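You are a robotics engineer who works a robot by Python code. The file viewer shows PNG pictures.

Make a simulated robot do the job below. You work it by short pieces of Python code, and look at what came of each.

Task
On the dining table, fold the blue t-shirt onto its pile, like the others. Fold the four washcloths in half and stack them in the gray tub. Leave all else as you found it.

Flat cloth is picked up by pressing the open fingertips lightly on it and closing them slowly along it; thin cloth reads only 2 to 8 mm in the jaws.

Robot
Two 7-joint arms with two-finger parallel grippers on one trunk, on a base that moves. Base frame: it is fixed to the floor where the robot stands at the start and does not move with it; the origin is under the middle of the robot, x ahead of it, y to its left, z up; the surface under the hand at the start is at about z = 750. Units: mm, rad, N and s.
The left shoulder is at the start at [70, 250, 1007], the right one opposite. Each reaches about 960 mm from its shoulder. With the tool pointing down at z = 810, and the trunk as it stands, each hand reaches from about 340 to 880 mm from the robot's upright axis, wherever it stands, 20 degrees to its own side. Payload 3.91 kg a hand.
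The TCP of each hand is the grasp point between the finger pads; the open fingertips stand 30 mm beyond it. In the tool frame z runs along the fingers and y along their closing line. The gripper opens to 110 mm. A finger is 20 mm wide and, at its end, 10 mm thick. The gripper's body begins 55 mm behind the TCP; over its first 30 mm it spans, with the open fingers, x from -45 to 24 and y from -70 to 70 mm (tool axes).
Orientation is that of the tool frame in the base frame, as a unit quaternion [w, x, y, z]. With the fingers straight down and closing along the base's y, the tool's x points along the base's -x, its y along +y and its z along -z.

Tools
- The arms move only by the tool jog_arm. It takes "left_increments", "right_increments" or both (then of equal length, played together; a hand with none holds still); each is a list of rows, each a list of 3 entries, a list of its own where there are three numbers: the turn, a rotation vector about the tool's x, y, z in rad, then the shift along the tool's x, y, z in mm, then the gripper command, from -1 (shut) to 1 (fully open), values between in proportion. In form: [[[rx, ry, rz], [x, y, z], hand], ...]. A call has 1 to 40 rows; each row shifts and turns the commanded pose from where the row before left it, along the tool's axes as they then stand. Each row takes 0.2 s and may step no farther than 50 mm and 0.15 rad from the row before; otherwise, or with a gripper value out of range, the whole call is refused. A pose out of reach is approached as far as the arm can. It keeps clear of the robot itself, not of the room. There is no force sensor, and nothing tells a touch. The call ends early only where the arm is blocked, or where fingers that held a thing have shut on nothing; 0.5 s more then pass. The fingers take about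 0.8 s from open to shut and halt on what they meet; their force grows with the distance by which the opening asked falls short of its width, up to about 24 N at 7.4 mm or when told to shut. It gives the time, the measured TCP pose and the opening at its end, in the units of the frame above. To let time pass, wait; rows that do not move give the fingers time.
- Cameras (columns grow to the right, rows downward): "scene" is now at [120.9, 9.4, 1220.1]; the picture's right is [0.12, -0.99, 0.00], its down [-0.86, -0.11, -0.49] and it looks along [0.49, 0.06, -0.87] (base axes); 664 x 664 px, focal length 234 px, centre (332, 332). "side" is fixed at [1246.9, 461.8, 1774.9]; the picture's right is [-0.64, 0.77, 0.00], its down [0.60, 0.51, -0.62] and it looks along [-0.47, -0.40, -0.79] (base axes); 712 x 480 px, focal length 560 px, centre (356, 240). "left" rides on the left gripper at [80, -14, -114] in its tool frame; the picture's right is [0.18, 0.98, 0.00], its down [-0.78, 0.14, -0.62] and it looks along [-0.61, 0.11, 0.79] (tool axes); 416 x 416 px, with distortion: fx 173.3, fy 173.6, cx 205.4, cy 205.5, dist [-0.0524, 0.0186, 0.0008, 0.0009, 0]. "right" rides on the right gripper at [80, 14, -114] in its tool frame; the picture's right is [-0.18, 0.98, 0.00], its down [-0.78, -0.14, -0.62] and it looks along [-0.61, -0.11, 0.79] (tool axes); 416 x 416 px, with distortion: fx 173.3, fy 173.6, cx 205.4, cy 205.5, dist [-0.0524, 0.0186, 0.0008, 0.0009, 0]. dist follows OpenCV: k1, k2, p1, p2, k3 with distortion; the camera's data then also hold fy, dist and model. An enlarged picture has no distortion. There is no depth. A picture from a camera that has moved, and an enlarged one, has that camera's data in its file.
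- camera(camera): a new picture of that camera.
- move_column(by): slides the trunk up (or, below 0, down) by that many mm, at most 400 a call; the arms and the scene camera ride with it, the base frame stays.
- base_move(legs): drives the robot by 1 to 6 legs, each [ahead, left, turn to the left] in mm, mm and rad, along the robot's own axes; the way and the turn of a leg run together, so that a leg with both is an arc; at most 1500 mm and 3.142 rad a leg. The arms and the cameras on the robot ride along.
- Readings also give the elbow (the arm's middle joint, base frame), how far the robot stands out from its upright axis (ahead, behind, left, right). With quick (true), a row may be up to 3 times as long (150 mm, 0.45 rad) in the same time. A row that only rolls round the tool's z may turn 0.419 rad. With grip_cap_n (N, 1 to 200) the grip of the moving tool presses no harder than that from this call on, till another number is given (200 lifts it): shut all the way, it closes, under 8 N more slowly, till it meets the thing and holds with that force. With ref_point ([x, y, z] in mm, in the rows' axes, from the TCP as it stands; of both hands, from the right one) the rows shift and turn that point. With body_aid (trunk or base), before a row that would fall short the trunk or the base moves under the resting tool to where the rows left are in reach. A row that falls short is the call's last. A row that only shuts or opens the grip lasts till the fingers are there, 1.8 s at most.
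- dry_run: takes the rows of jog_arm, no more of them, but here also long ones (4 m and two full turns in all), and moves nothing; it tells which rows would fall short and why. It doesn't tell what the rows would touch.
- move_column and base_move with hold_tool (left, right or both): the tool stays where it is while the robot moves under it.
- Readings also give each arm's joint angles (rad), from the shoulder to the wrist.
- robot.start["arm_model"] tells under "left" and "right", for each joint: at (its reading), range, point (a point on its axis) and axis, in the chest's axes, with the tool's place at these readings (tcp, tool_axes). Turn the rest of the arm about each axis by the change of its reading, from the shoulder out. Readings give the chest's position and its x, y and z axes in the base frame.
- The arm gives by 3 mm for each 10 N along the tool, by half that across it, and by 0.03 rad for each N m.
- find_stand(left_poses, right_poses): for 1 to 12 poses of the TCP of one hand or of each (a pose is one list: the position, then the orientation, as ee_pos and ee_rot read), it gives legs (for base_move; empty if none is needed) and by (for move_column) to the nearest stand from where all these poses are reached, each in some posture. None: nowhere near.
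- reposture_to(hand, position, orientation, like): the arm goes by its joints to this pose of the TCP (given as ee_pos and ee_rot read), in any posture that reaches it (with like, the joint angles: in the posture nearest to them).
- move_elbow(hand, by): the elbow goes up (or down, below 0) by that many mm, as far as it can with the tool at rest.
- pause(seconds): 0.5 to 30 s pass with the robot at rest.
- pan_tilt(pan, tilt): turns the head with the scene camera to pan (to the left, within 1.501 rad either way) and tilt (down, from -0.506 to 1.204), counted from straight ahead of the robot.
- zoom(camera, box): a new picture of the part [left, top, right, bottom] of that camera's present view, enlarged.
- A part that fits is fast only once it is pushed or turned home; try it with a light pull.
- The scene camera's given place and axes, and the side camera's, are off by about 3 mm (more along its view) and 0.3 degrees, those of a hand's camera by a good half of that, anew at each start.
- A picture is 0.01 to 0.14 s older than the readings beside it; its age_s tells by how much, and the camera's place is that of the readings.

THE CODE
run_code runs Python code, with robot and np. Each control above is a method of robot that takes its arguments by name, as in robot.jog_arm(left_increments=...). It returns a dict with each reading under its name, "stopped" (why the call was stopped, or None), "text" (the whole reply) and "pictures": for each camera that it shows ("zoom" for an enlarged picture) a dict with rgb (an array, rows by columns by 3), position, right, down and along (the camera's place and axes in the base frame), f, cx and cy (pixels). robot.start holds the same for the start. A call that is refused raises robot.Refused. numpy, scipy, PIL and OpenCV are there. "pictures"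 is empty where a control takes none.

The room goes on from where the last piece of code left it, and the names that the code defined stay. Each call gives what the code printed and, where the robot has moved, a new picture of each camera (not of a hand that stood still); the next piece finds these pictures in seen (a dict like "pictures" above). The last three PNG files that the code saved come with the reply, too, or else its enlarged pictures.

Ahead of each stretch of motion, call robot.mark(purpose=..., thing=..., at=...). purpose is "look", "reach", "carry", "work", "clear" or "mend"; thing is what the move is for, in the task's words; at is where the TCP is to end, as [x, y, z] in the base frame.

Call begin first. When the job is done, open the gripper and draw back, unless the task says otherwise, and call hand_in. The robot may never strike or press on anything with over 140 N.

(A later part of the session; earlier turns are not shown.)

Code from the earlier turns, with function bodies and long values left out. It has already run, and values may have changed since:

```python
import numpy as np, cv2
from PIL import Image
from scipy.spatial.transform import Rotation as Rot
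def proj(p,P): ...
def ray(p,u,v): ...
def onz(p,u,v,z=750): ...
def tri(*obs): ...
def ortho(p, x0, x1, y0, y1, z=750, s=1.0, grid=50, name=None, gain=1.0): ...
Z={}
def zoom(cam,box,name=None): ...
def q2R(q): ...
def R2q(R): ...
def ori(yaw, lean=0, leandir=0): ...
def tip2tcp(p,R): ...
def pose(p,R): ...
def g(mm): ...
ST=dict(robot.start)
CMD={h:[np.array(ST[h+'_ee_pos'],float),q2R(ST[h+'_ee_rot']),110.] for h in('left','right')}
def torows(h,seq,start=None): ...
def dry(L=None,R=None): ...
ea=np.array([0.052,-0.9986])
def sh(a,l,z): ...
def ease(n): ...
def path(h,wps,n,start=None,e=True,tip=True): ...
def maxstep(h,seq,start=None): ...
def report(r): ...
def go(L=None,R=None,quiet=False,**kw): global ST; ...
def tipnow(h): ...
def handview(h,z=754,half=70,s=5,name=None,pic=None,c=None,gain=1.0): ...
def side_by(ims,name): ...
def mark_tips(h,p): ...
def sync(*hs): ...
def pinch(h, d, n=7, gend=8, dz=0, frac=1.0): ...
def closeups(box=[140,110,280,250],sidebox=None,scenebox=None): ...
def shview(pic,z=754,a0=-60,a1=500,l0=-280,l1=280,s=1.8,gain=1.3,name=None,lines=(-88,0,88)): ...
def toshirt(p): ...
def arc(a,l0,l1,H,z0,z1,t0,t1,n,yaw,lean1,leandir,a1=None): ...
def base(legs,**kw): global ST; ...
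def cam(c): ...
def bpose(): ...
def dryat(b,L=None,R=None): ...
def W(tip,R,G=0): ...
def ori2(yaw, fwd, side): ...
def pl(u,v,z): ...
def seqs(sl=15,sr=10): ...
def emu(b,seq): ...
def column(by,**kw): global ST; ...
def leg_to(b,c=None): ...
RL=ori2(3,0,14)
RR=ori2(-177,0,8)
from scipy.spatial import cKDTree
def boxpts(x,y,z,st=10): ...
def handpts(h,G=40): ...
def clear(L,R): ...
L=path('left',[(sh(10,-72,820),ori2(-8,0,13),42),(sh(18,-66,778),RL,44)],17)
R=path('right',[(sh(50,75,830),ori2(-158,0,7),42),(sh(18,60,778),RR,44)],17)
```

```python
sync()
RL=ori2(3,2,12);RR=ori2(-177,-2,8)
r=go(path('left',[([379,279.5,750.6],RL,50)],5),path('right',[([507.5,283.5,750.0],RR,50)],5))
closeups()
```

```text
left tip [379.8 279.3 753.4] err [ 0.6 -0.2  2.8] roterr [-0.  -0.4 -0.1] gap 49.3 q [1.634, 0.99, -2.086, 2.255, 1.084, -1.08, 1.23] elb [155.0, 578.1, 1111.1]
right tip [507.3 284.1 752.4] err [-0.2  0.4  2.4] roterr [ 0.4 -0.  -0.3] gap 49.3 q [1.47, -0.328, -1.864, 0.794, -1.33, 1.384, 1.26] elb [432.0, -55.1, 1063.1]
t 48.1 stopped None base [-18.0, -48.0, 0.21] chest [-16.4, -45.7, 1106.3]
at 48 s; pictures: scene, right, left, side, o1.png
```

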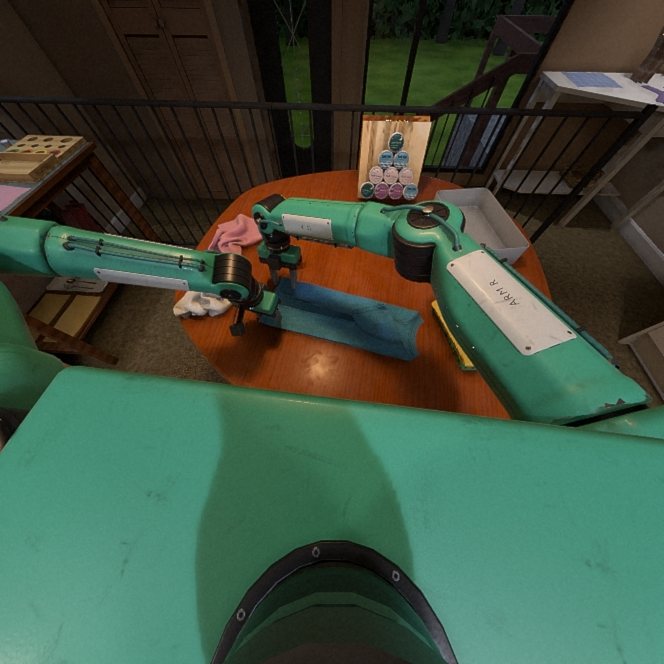

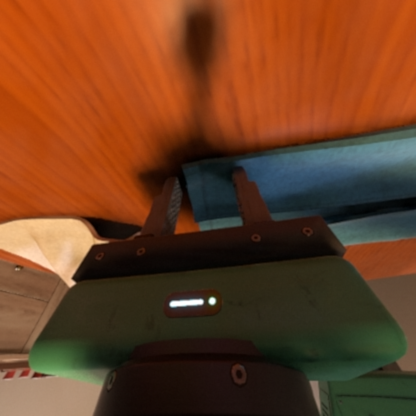

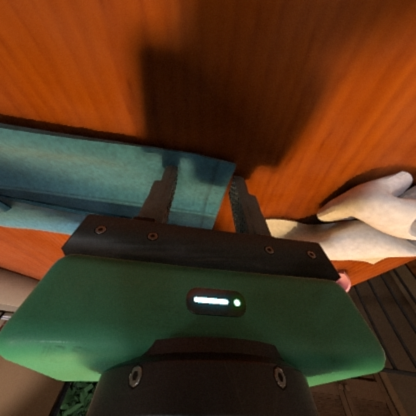

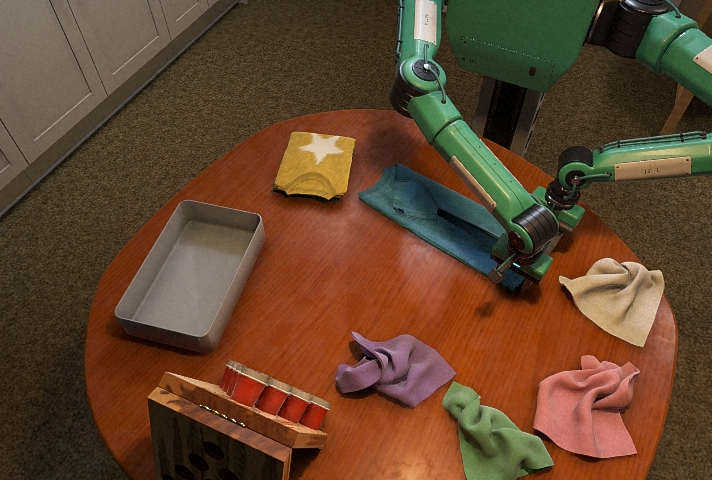

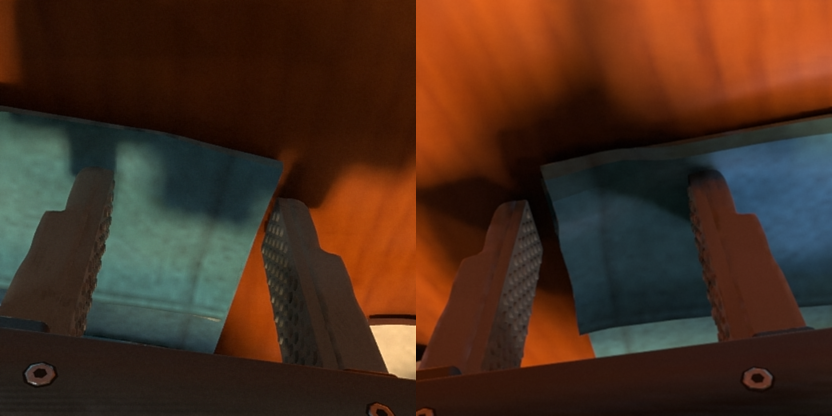

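```python
robot.mark(purpose='work',thing='blue t-shirt',at=[float(v) for v in sh(400,55,800)])
r=go(pinch('left',ea,n=6,gend=10,dz=-0.3),pinch('right',ea,n=6,gend=10,dz=-0.3))
aL0,lL0=toshirt(tipnow('left')[0]);aR0,lR0=toshirt(tipnow('right')[0]);print(aL0,lL0,aR0,lR0)
def hemarc(t0,t1,n,aend=390,H=140,z1=778):
    L=[];R=[]
    for t in t0+(t1-t0)*np.arange(1,n+1)/n:
        th=np.pi*t;c=(1-np.cos(th))/2;z=752+(z1-752)*c+H*np.sin(th);f=2-27*t
        L.append(W(sh(aL0+(aend-aL0)*c,lL0-4*c,z),ori2(3,f,12)));R.append(W(sh(aR0+(aend-aR0)*c,lR0-7*c,z),ori2(-177,-f,8)))
    return L,R
L,R=hemarc(0,0.25,7);dry(L,R)
r=go(L,R)
closeups(box=[110,80,310,280],sidebox=[440,170,600,310],scenebox=[230,240,350,360])
```

```text
left tip [380.9 259.5 754.1] err [0.5 0.1 3.8] roterr [-0.1 -0.6 -0.3] gap 6.8 q [1.616, 0.941, -2.065, 2.262, 1.068, -1.1, 1.286] elb [173.0, 570.0, 1108.1]
right tip [508.2 264.  752.9] err [-0.4  0.3  3.2] roterr [ 0.2 -0.  -0.3] gap 5.9 q [1.485, -0.265, -1.868, 0.897, -1.335, 1.37, 1.295] elb [446.0, -77.0, 1068.0]
t 50.2 stopped None base [-18.0, -48.0, 0.21] chest [-16.9, -46.1, 1106.1]
37.3 -68.7 39.5 58.6
every row is in reach
left tip [382.9 207.4 854.6] err [-0.2 -0.4 -0.1] roterr [-0.2  0.  -0.3] gap 6.5 q [1.812, 0.749, -1.948, 2.33, 1.325, -1.344, 1.45] elb [232.0, 526.9, 1171.0]
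right tip [509.8 212.  855.4] err [ 0.1 -0.8  0.6] roterr [ 0.2  0.2 -0.3] gap 5.6 q [1.646, -0.009, -1.759, 1.281, -1.293, 1.344, 1.415] elb [486.9, -170.0, 1131.8]
t 52.6 stopped None base [-18.0, -48.0, 0.21] chest [-15.4, -46.3, 1105.1]
at 53 s; pictures: scene, right, left, side, o1.png, o2.png, o3.png
```

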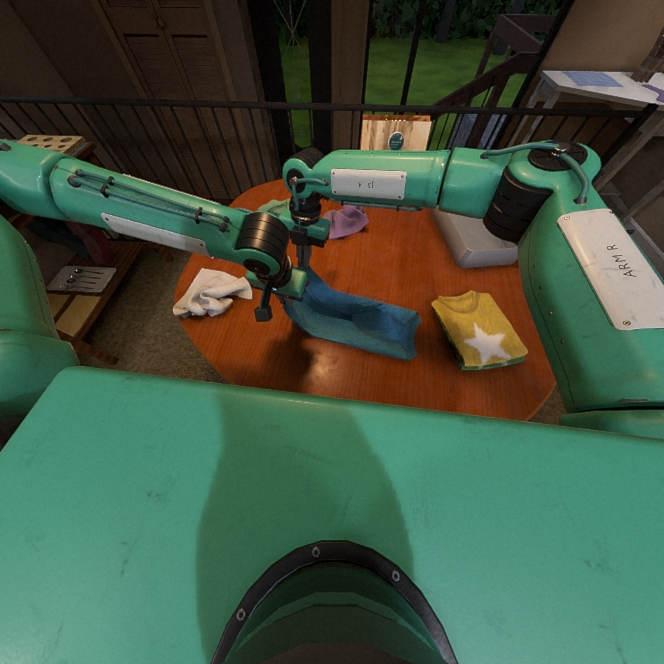

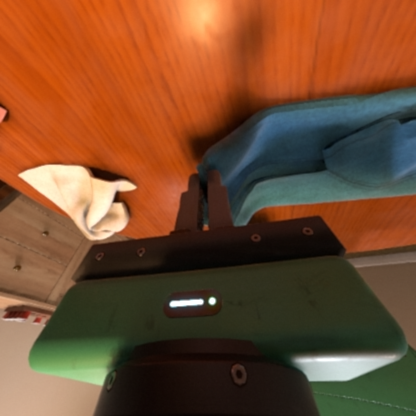

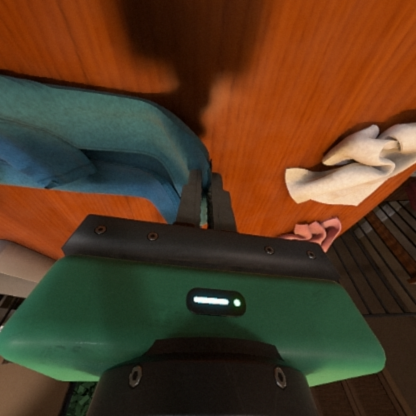

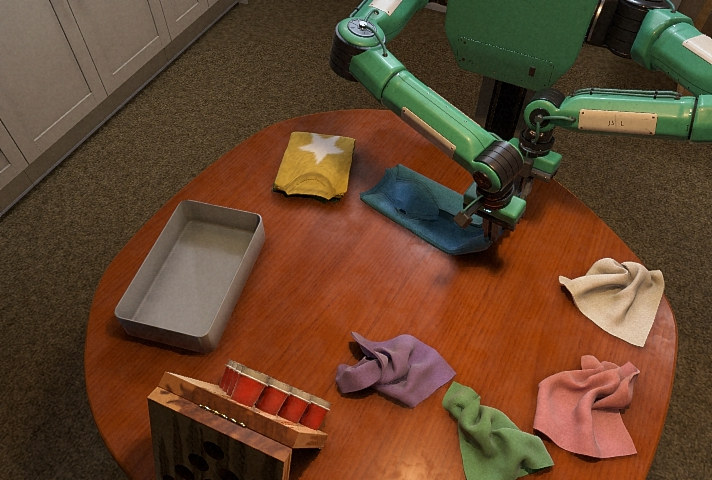

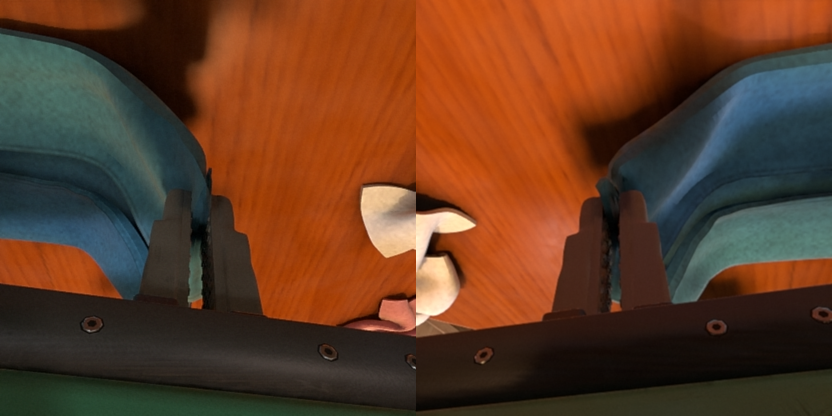

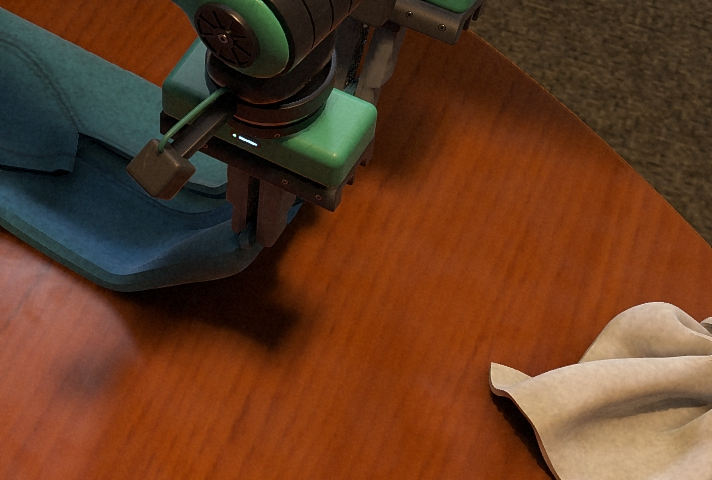

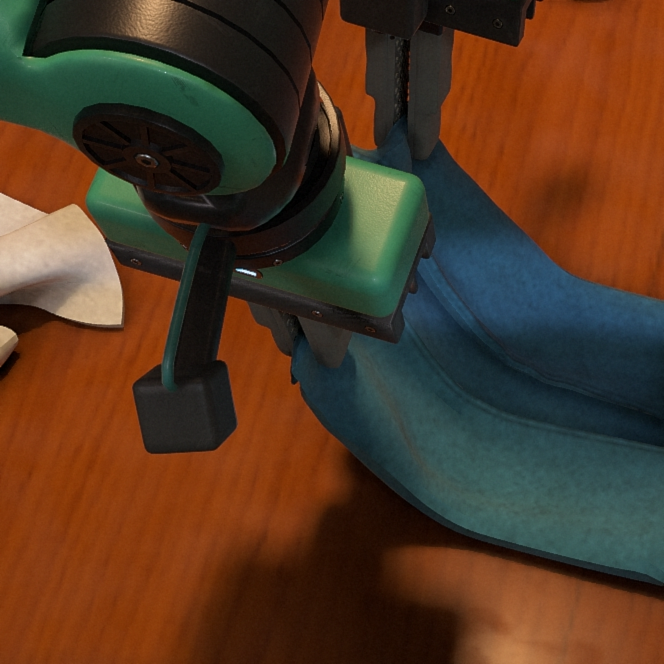

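```python
L,R=hemarc(0.25,1.0,17,aend=382,H=135,z1=780);print(maxstep('left',L),min(clear(L,R)));dry(L,R)
r=go(L,R)
closeups(box=[90,50,330,290],sidebox=[330,140,510,280],scenebox=[310,260,450,400])
```

```text
(np.float64(24.646554956784225), np.float64(0.020789951384050223)) 24
every row is in reach
left tip [395.5 -84.9 778.9] err [ 0.6 -0.1 -1.1] roterr [ 0.1 -0.1  0.2] gap 6.5 q [1.677, -0.318, -1.99, 1.674, 1.538, -1.59, 1.864] elb [389.8, 152.0, 1138.0]
right tip [517.7 -78.5 778.8] err [-1.4 -0.1 -1.2] roterr [ 0.1 -0.1 -0.5] gap 5.3 q [1.463, 0.876, -1.78, 1.925, -1.431, 0.962, 1.147] elb [427.9, -508.1, 1073.1]
t 57.3 stopped None base [-18.0, -48.0, 0.21] chest [-15.1, -49.6, 1105.9]
at 57 s; pictures: scene, right, left, side, o1.png, o2.png, o3.png
```

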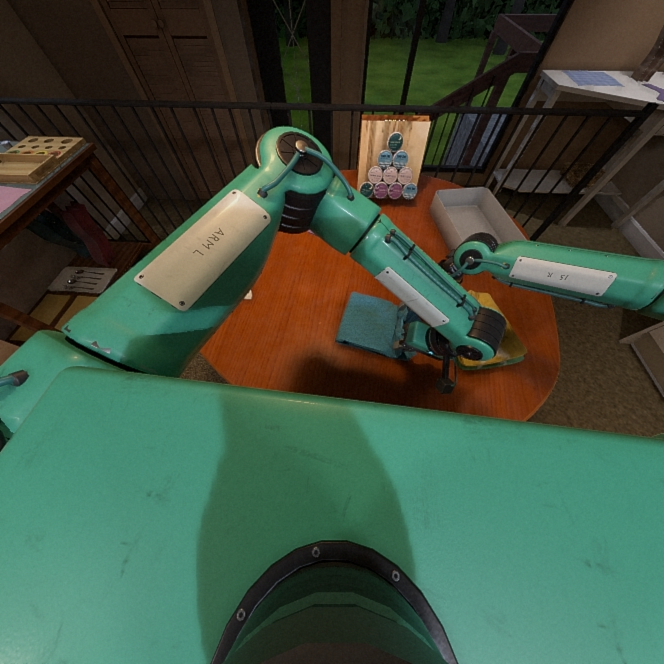

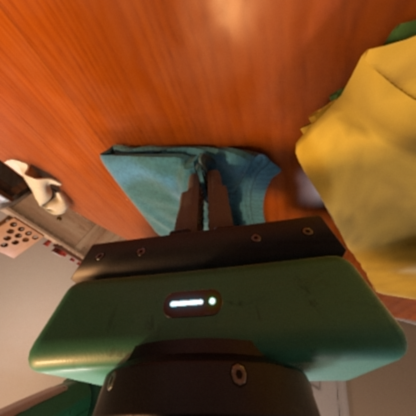

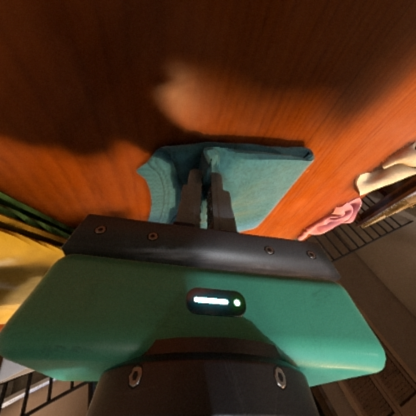

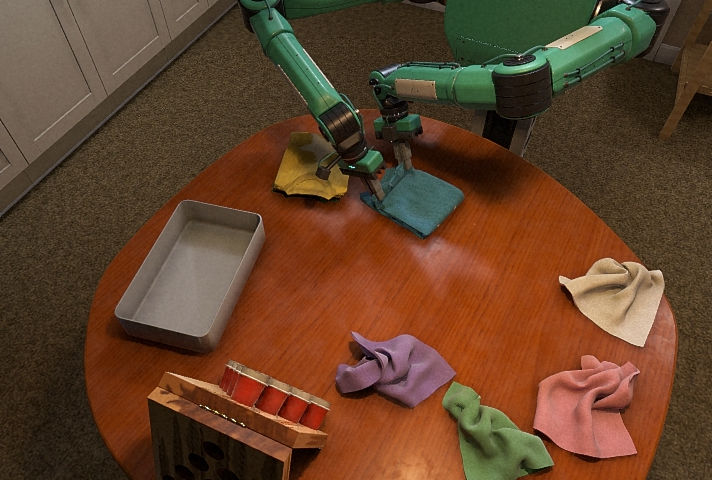

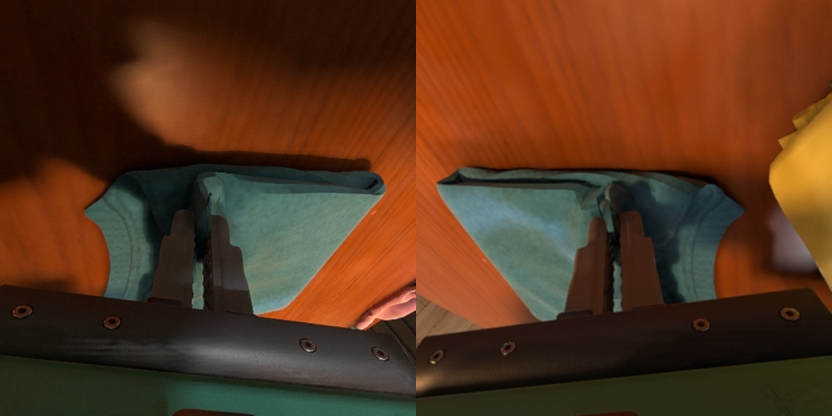

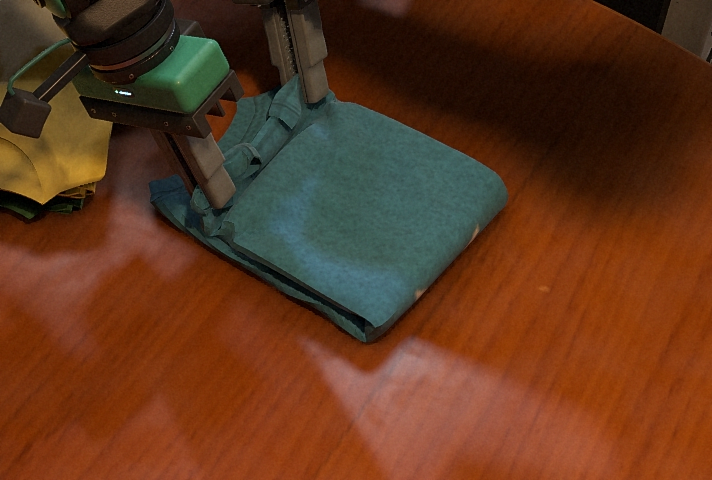

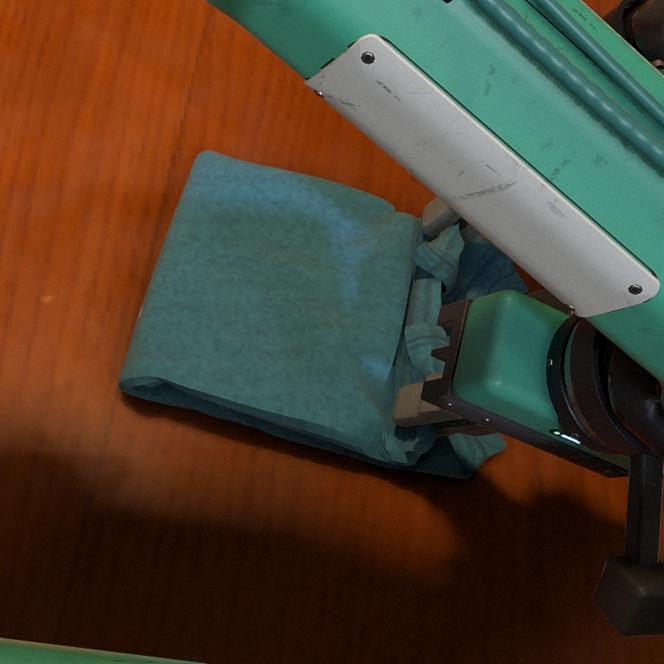

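```python
kw=dict(a0=170,a1=490,l0=-130,l1=130,s=2.2,gain=1.7)
side_by([shview(Z['d'],z=757,**kw),shview(Z['s'],z=757,**kw)],'o1.png')
side_by([shview(seen['left'],z=755,**kw),shview(seen['right'],z=755,**kw)],'o2.png')
a=zoom('left',[130,110,270,250]);b=zoom('right',[140,110,280,250])
gam=lambda p,k=0.6:Image.fromarray((255*(p['rgb']/255.)**k).astype(np.uint8))
side_by([gam(a).resize((700,700),Image.BICUBIC),gam(b).resize((700,700),Image.BICUBIC)],'o3.png')
```

```text
at 57 s; pictures: o1.png, o2.png, o3.png
```

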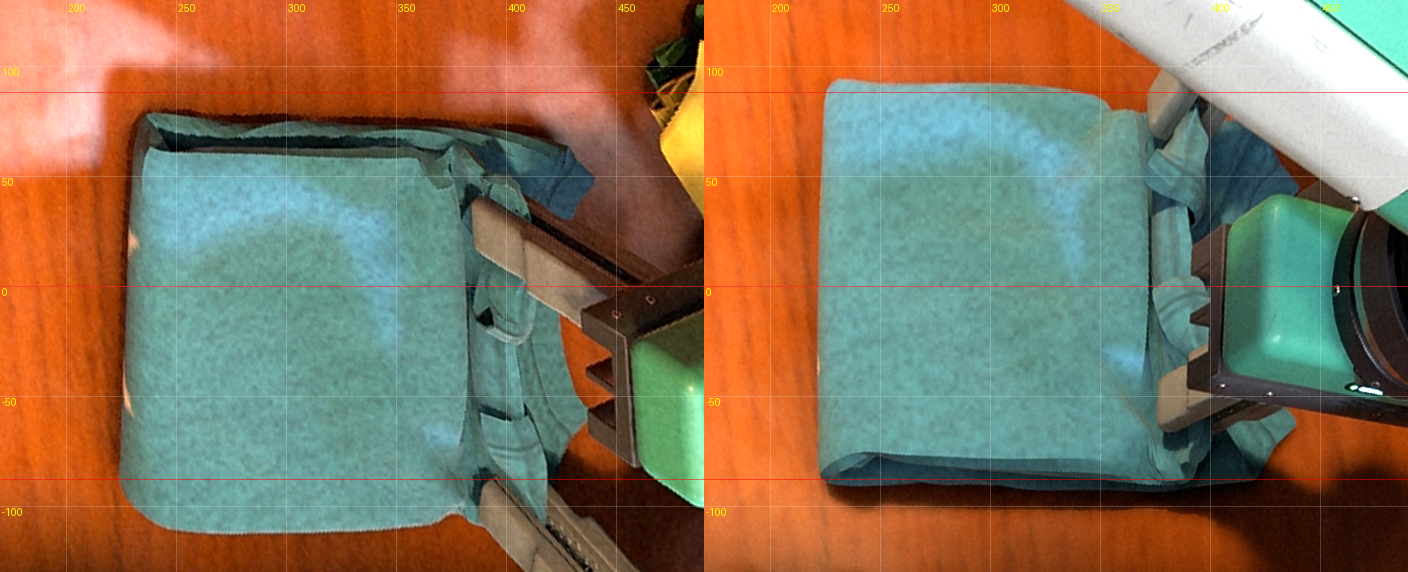

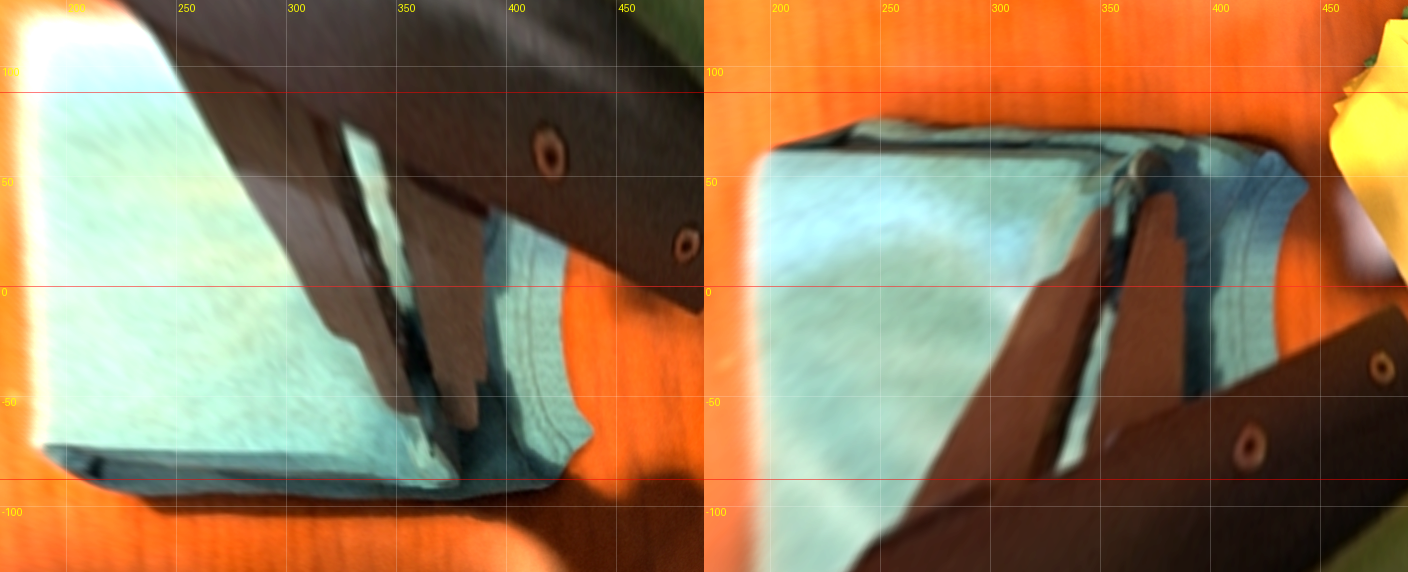

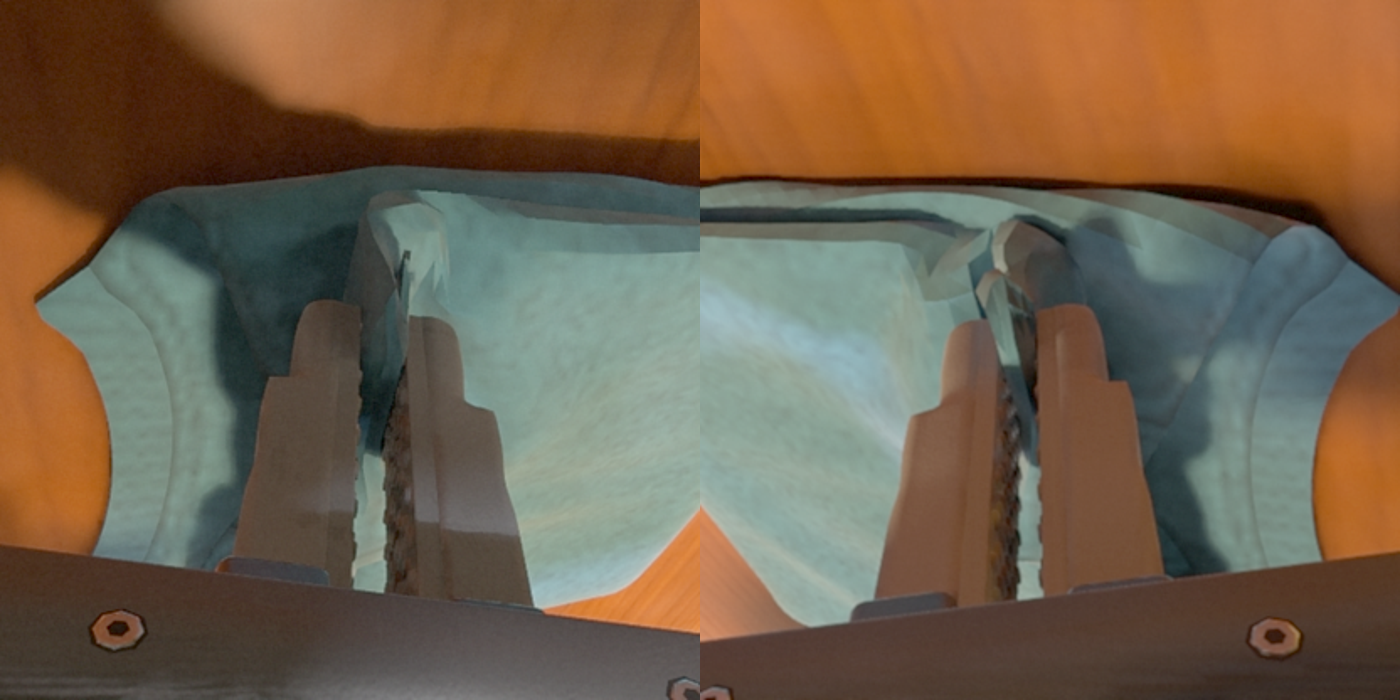

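```python
robot.mark(purpose='clear',thing='blue t-shirt',at=[float(v) for v in sh(415,52,835)])
L=path('left',[(sh(386,-73,779),ori2(3,-22,12),0,1),(sh(390,-73,779),ori2(3,-16,12),24,4),(sh(432,-73,774),ori2(3,-8,12),26,9),(sh(420,-72,800),ori2(3,-4,12),60,12)],12,e=False)
R=path('right',[(sh(386,52,779),ori2(-177,22,8),0,1),(sh(390,52,779),ori2(-177,16,8),24,4),(sh(432,52,774),ori2(-177,8,8),26,9),(sh(420,52,800),ori2(-177,4,8),60,12)],12,e=False)
dry(L,R);r=go(L,R)
Z['d']=zoom('side',[330,140,510,280]);Z['s']=zoom('scene',[310,260,450,400])
a=zoom('left',[110,90,310,290]);b=zoom('right',[110,90,310,290])
side_by([gam(a).resize((700,700),Image.BICUBIC),gam(b).resize((700,700),Image.BICUBIC)],'o3.png')
side_by([gam(Z['d'],.8),gam(Z['s'],.8)],'o1.png')
```

```text
every row is in reach
left tip [ 398.1 -122.8  799.7] err [ 0.5 -0.1 -0.4] roterr [ 0.2 -0.2  0.3] gap 59.8 q [1.674, -0.18, -1.878, 1.815, 1.396, -1.36, 1.878] elb [395.1, 205.9, 1138.9]
right tip [ 519.4 -116.1  799.3] err [-1.8  0.2 -0.7] roterr [ 0.1  0.3 -0.5] gap 60.1 q [1.616, 0.777, -1.861, 1.913, -1.468, 1.288, 1.272] elb [451.1, -475.0, 1113.0]
t 60.2 stopped None base [-18.0, -48.0, 0.21] chest [-15.0, -49.1, 1105.1]
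at 60 s; pictures: scene, right, left, side, o3.png, o1.png
```

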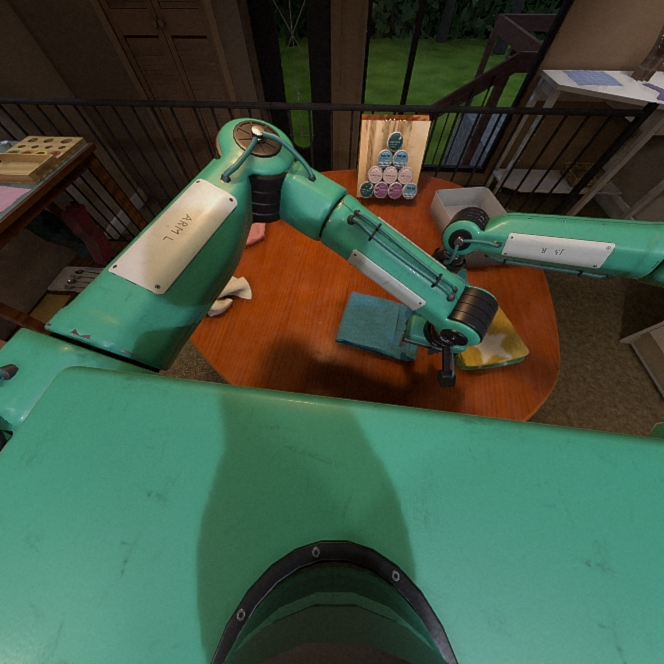

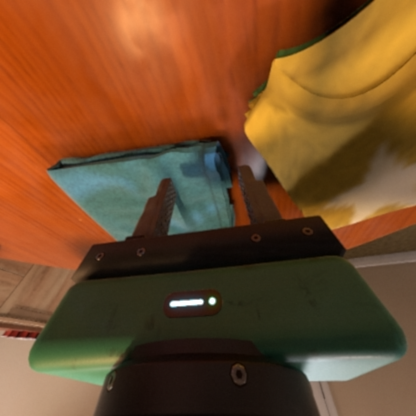

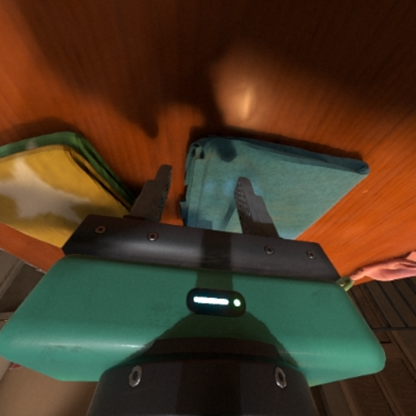

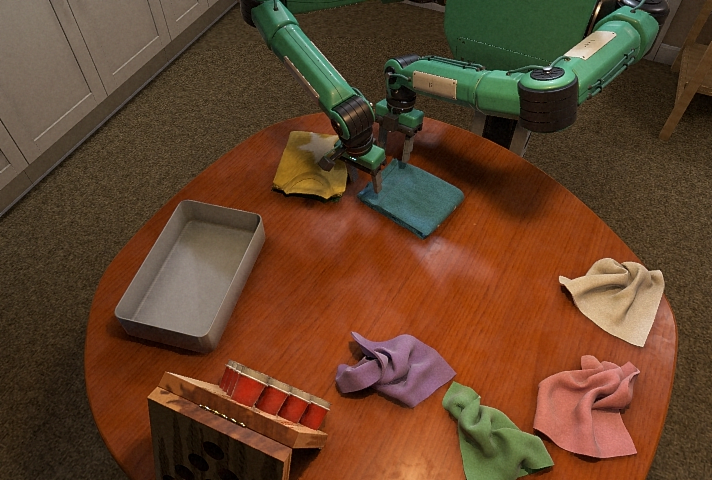

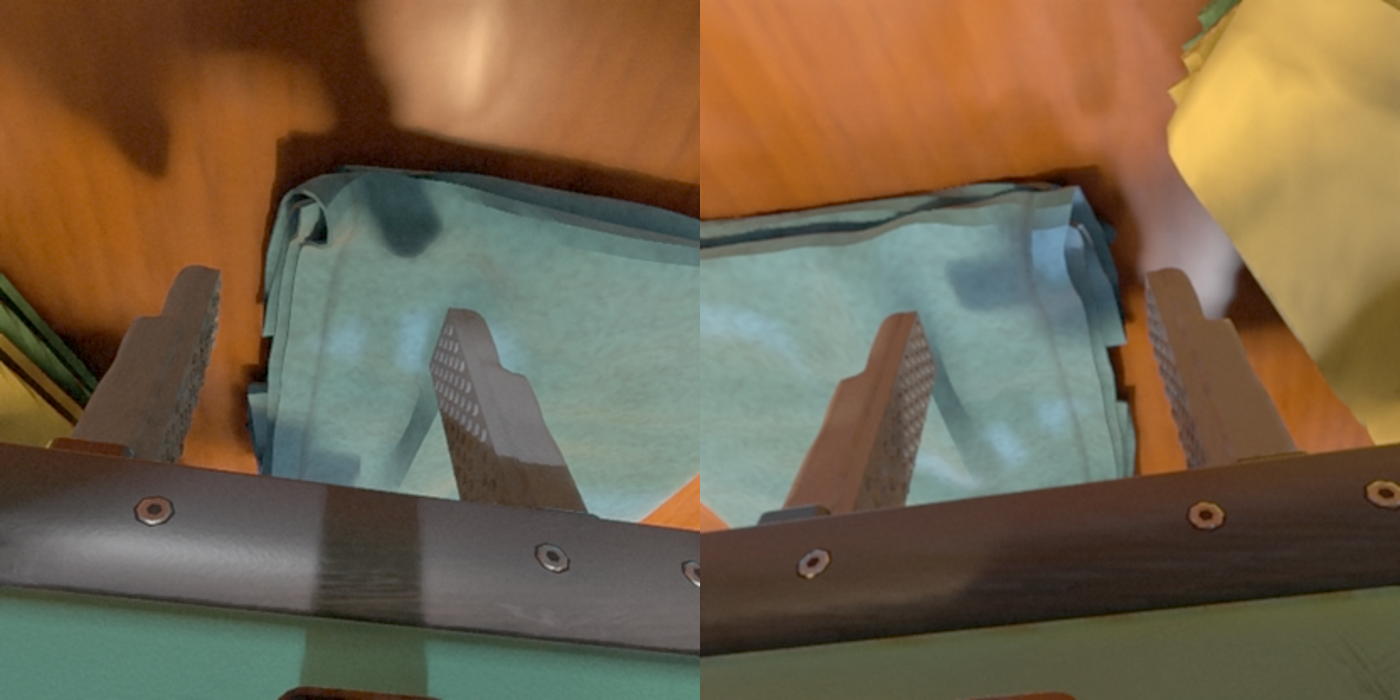

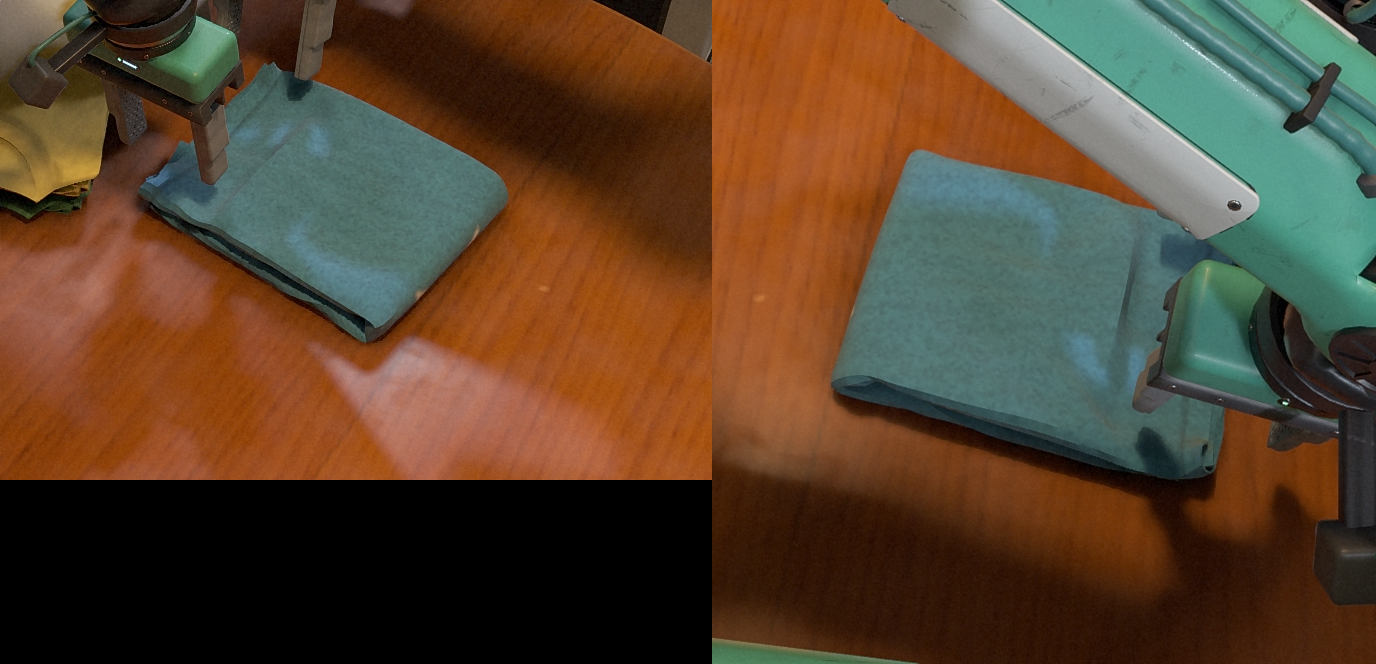

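```python
side_by([handview('left',z=762,gain=1.4),handview('right',z=762,gain=1.2)],'o1.png')
kw=dict(a0=190,a1=500,l0=-130,l1=130,s=2.2,gain=1.3)
side_by([shview(seen['left'],z=762,**kw),shview(seen['right'],z=762,**kw)],'o2.png')
```

```text
at 60 s; pictures: o1.png, o2.png
```

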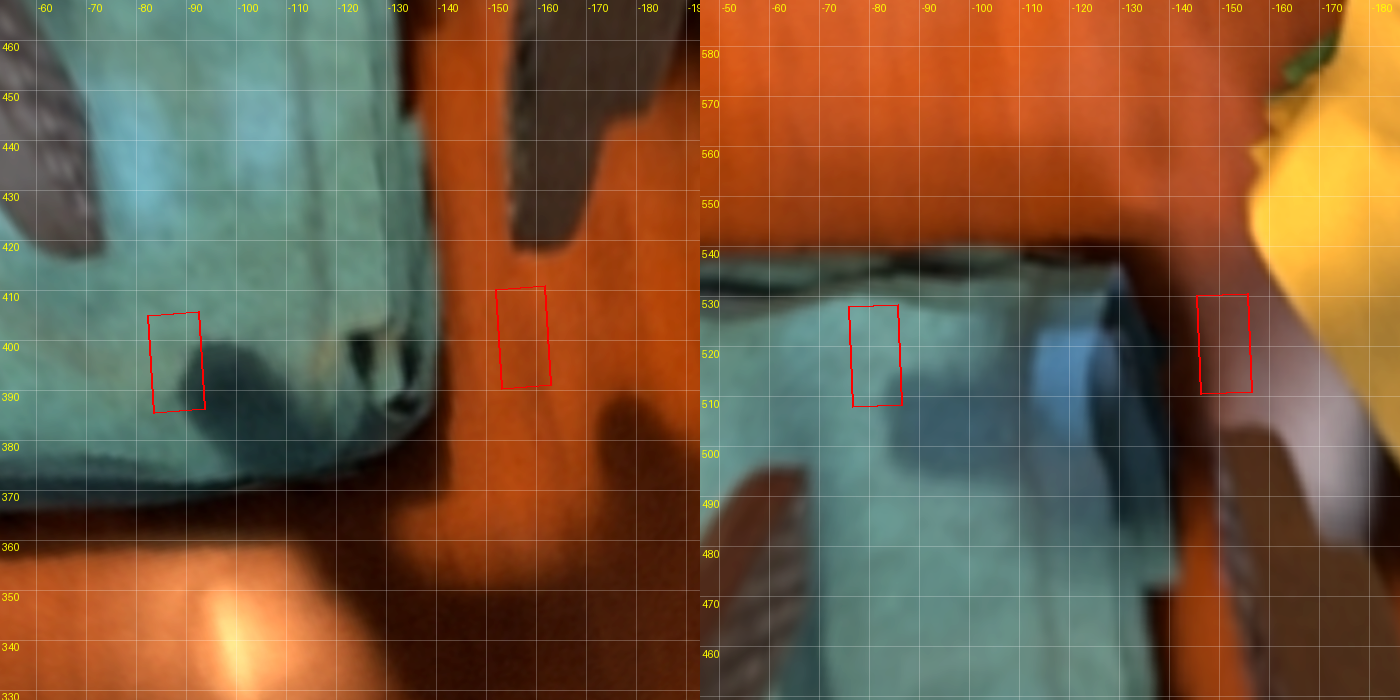

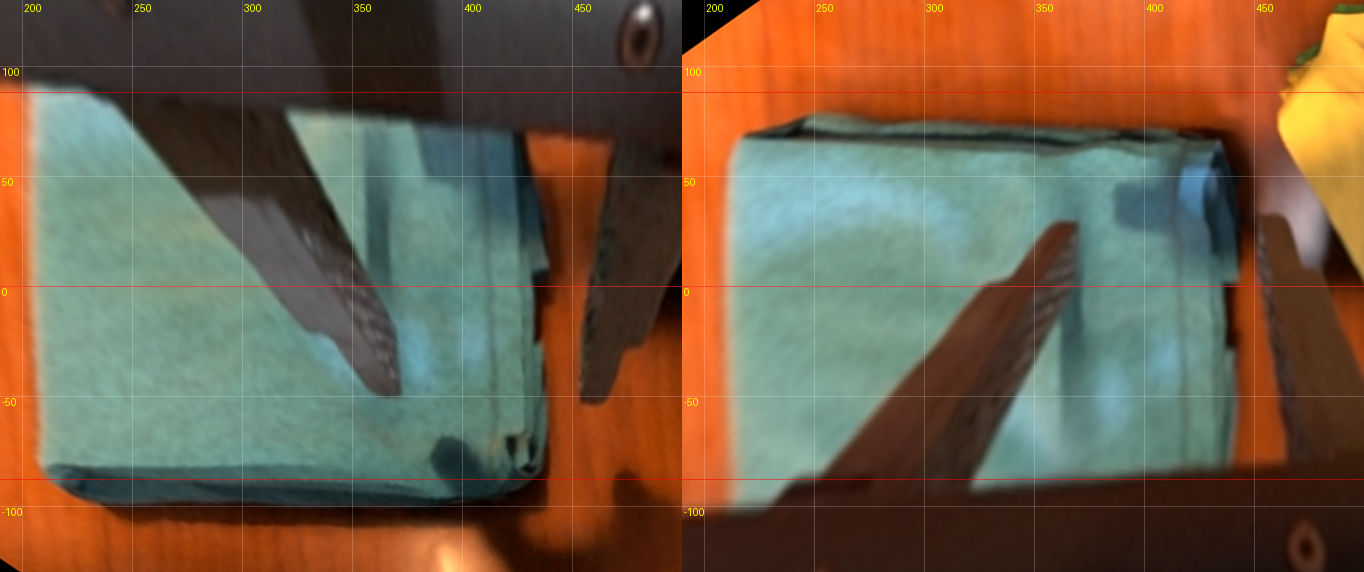

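```python
sync()
RL=ori2(3,-2,10);RR=ori2(-177,2,9)
L=path('left',[([396,-111,780],RL,66),([395,-110.5,750.4],RL,66)],6);R=path('right',[([515,-109.5,780],RR,66),([515,-109,750.0],RR,66)],6)
print(clear(L,R));dry(L,R)
robot.mark(purpose='reach',thing='blue t-shirt',at=[float(v) for v in R[-1][0]])
r=go(L,R)
def hz(box=[110,90,310,290],name='o1.png',k=0.65):
    a=zoom('left',box);b=zoom('right',box);Z['l']=a;Z['r']=b
    side_by([gam(a,k).resize((640,640),Image.BICUBIC),gam(b,k).resize((640,640),Image.BICUBIC)],name)
hz()
```

```text
[26, 24, 24, 24, 24, 24]
every row is in reach
left tip [ 395.  -110.1  755.3] err [-0.1  0.   4.9] roterr [ 0.9 -0.1 -0.2] gap 66.7 q [1.599, -0.147, -1.948, 1.812, 1.333, -1.288, 1.855] elb [395.9, 220.1, 1110.2]
right tip [ 516.  -108.1  754. ] err [0.9 0.5 4. ] roterr [ 0.8 -0.3  0.4] gap 65.7 q [1.562, 0.719, -1.918, 1.864, -1.517, 1.229, 1.265] elb [461.0, -454.9, 1097.1]
t 62.3 stopped None base [-18.0, -48.0, 0.21] chest [-16.5, -49.2, 1106.3]
at 62 s; pictures: scene, right, left, side, o1.png
```

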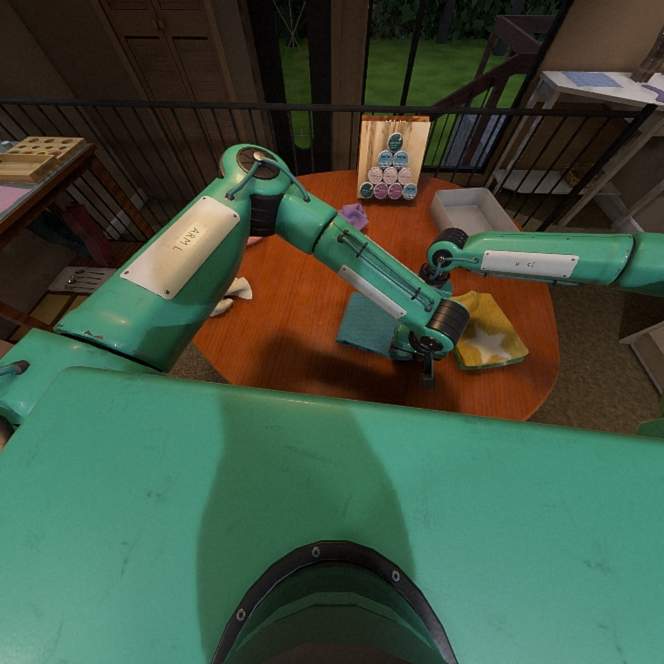

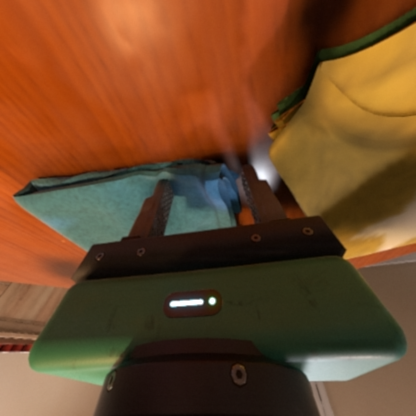

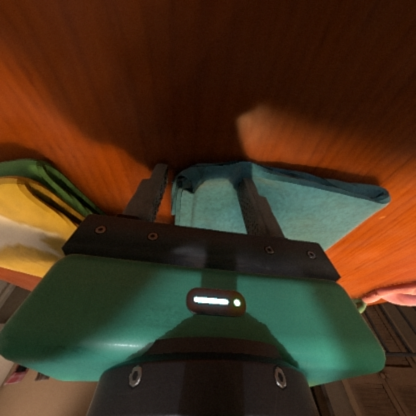

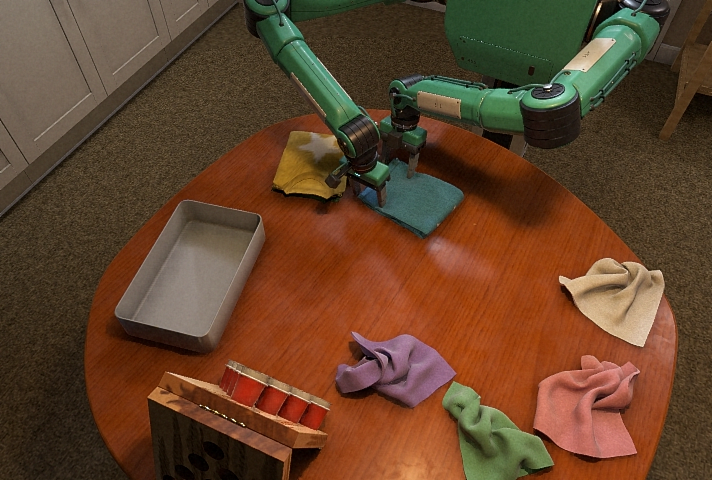

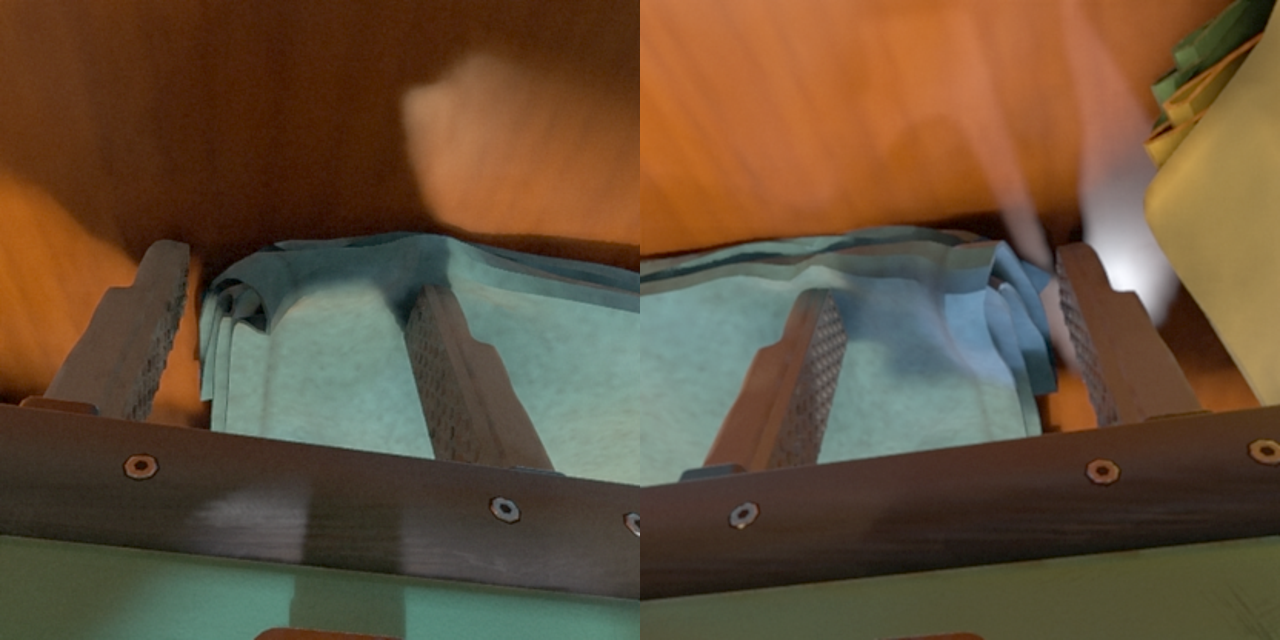

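```python
def pinch2(h,s,Rfun,gaps):
    # s=+1: the finger on the tool's +y side stays still
    p,R,G=CMD[h]; Pin=p+R.apply([0,s*(G/2+3),30]); seq=[]
    for i,gi in enumerate(gaps):
        Q=Rfun(i/(len(gaps)-1)); seq.append((Pin-Q.apply([0,s*(gi/2+3),30]),Q,gi))
    return seq+[(seq[-1][0],seq[-1][1],0)]
gaps=[64,57,50,43,36,29,22,16]
L=pinch2('left',1,lambda t:ori2(3,-3.6-5*t*t,10),gaps);R=pinch2('right',-1,lambda t:ori2(-177,3-4.5*t*t,9),gaps)
robot.mark(purpose='work',thing='blue t-shirt',at=[float(v) for v in R[-1][0]])
r=go(L,R);hz()
Z['d']=zoom('side',[330,140,510,280]);gam(Z['d'],.7).save('o2.png')
```

```text
left tip [394.4 -87.6 756. ] err [ 0.4 -2.1  6. ] roterr [-0.  -0.4 -0.6] gap 8.4 q [1.616, -0.152, -1.965, 1.813, 1.37, -1.358, 1.854] elb [396.0, 216.9, 1117.0]
right tip [514.7 -83.7 756.2] err [0.5 0.2 4.8] roterr [ 0.3 -0.5  0.3] gap 8.4 q [1.571, 0.621, -1.922, 1.826, -1.517, 1.286, 1.33] elb [477.1, -418.9, 1100.0]
t 64.7 stopped None base [-18.0, -48.1, 0.21] chest [-16.9, -49.4, 1106.0]
at 65 s; pictures: scene, right, left, side, o1.png, o2.png
```

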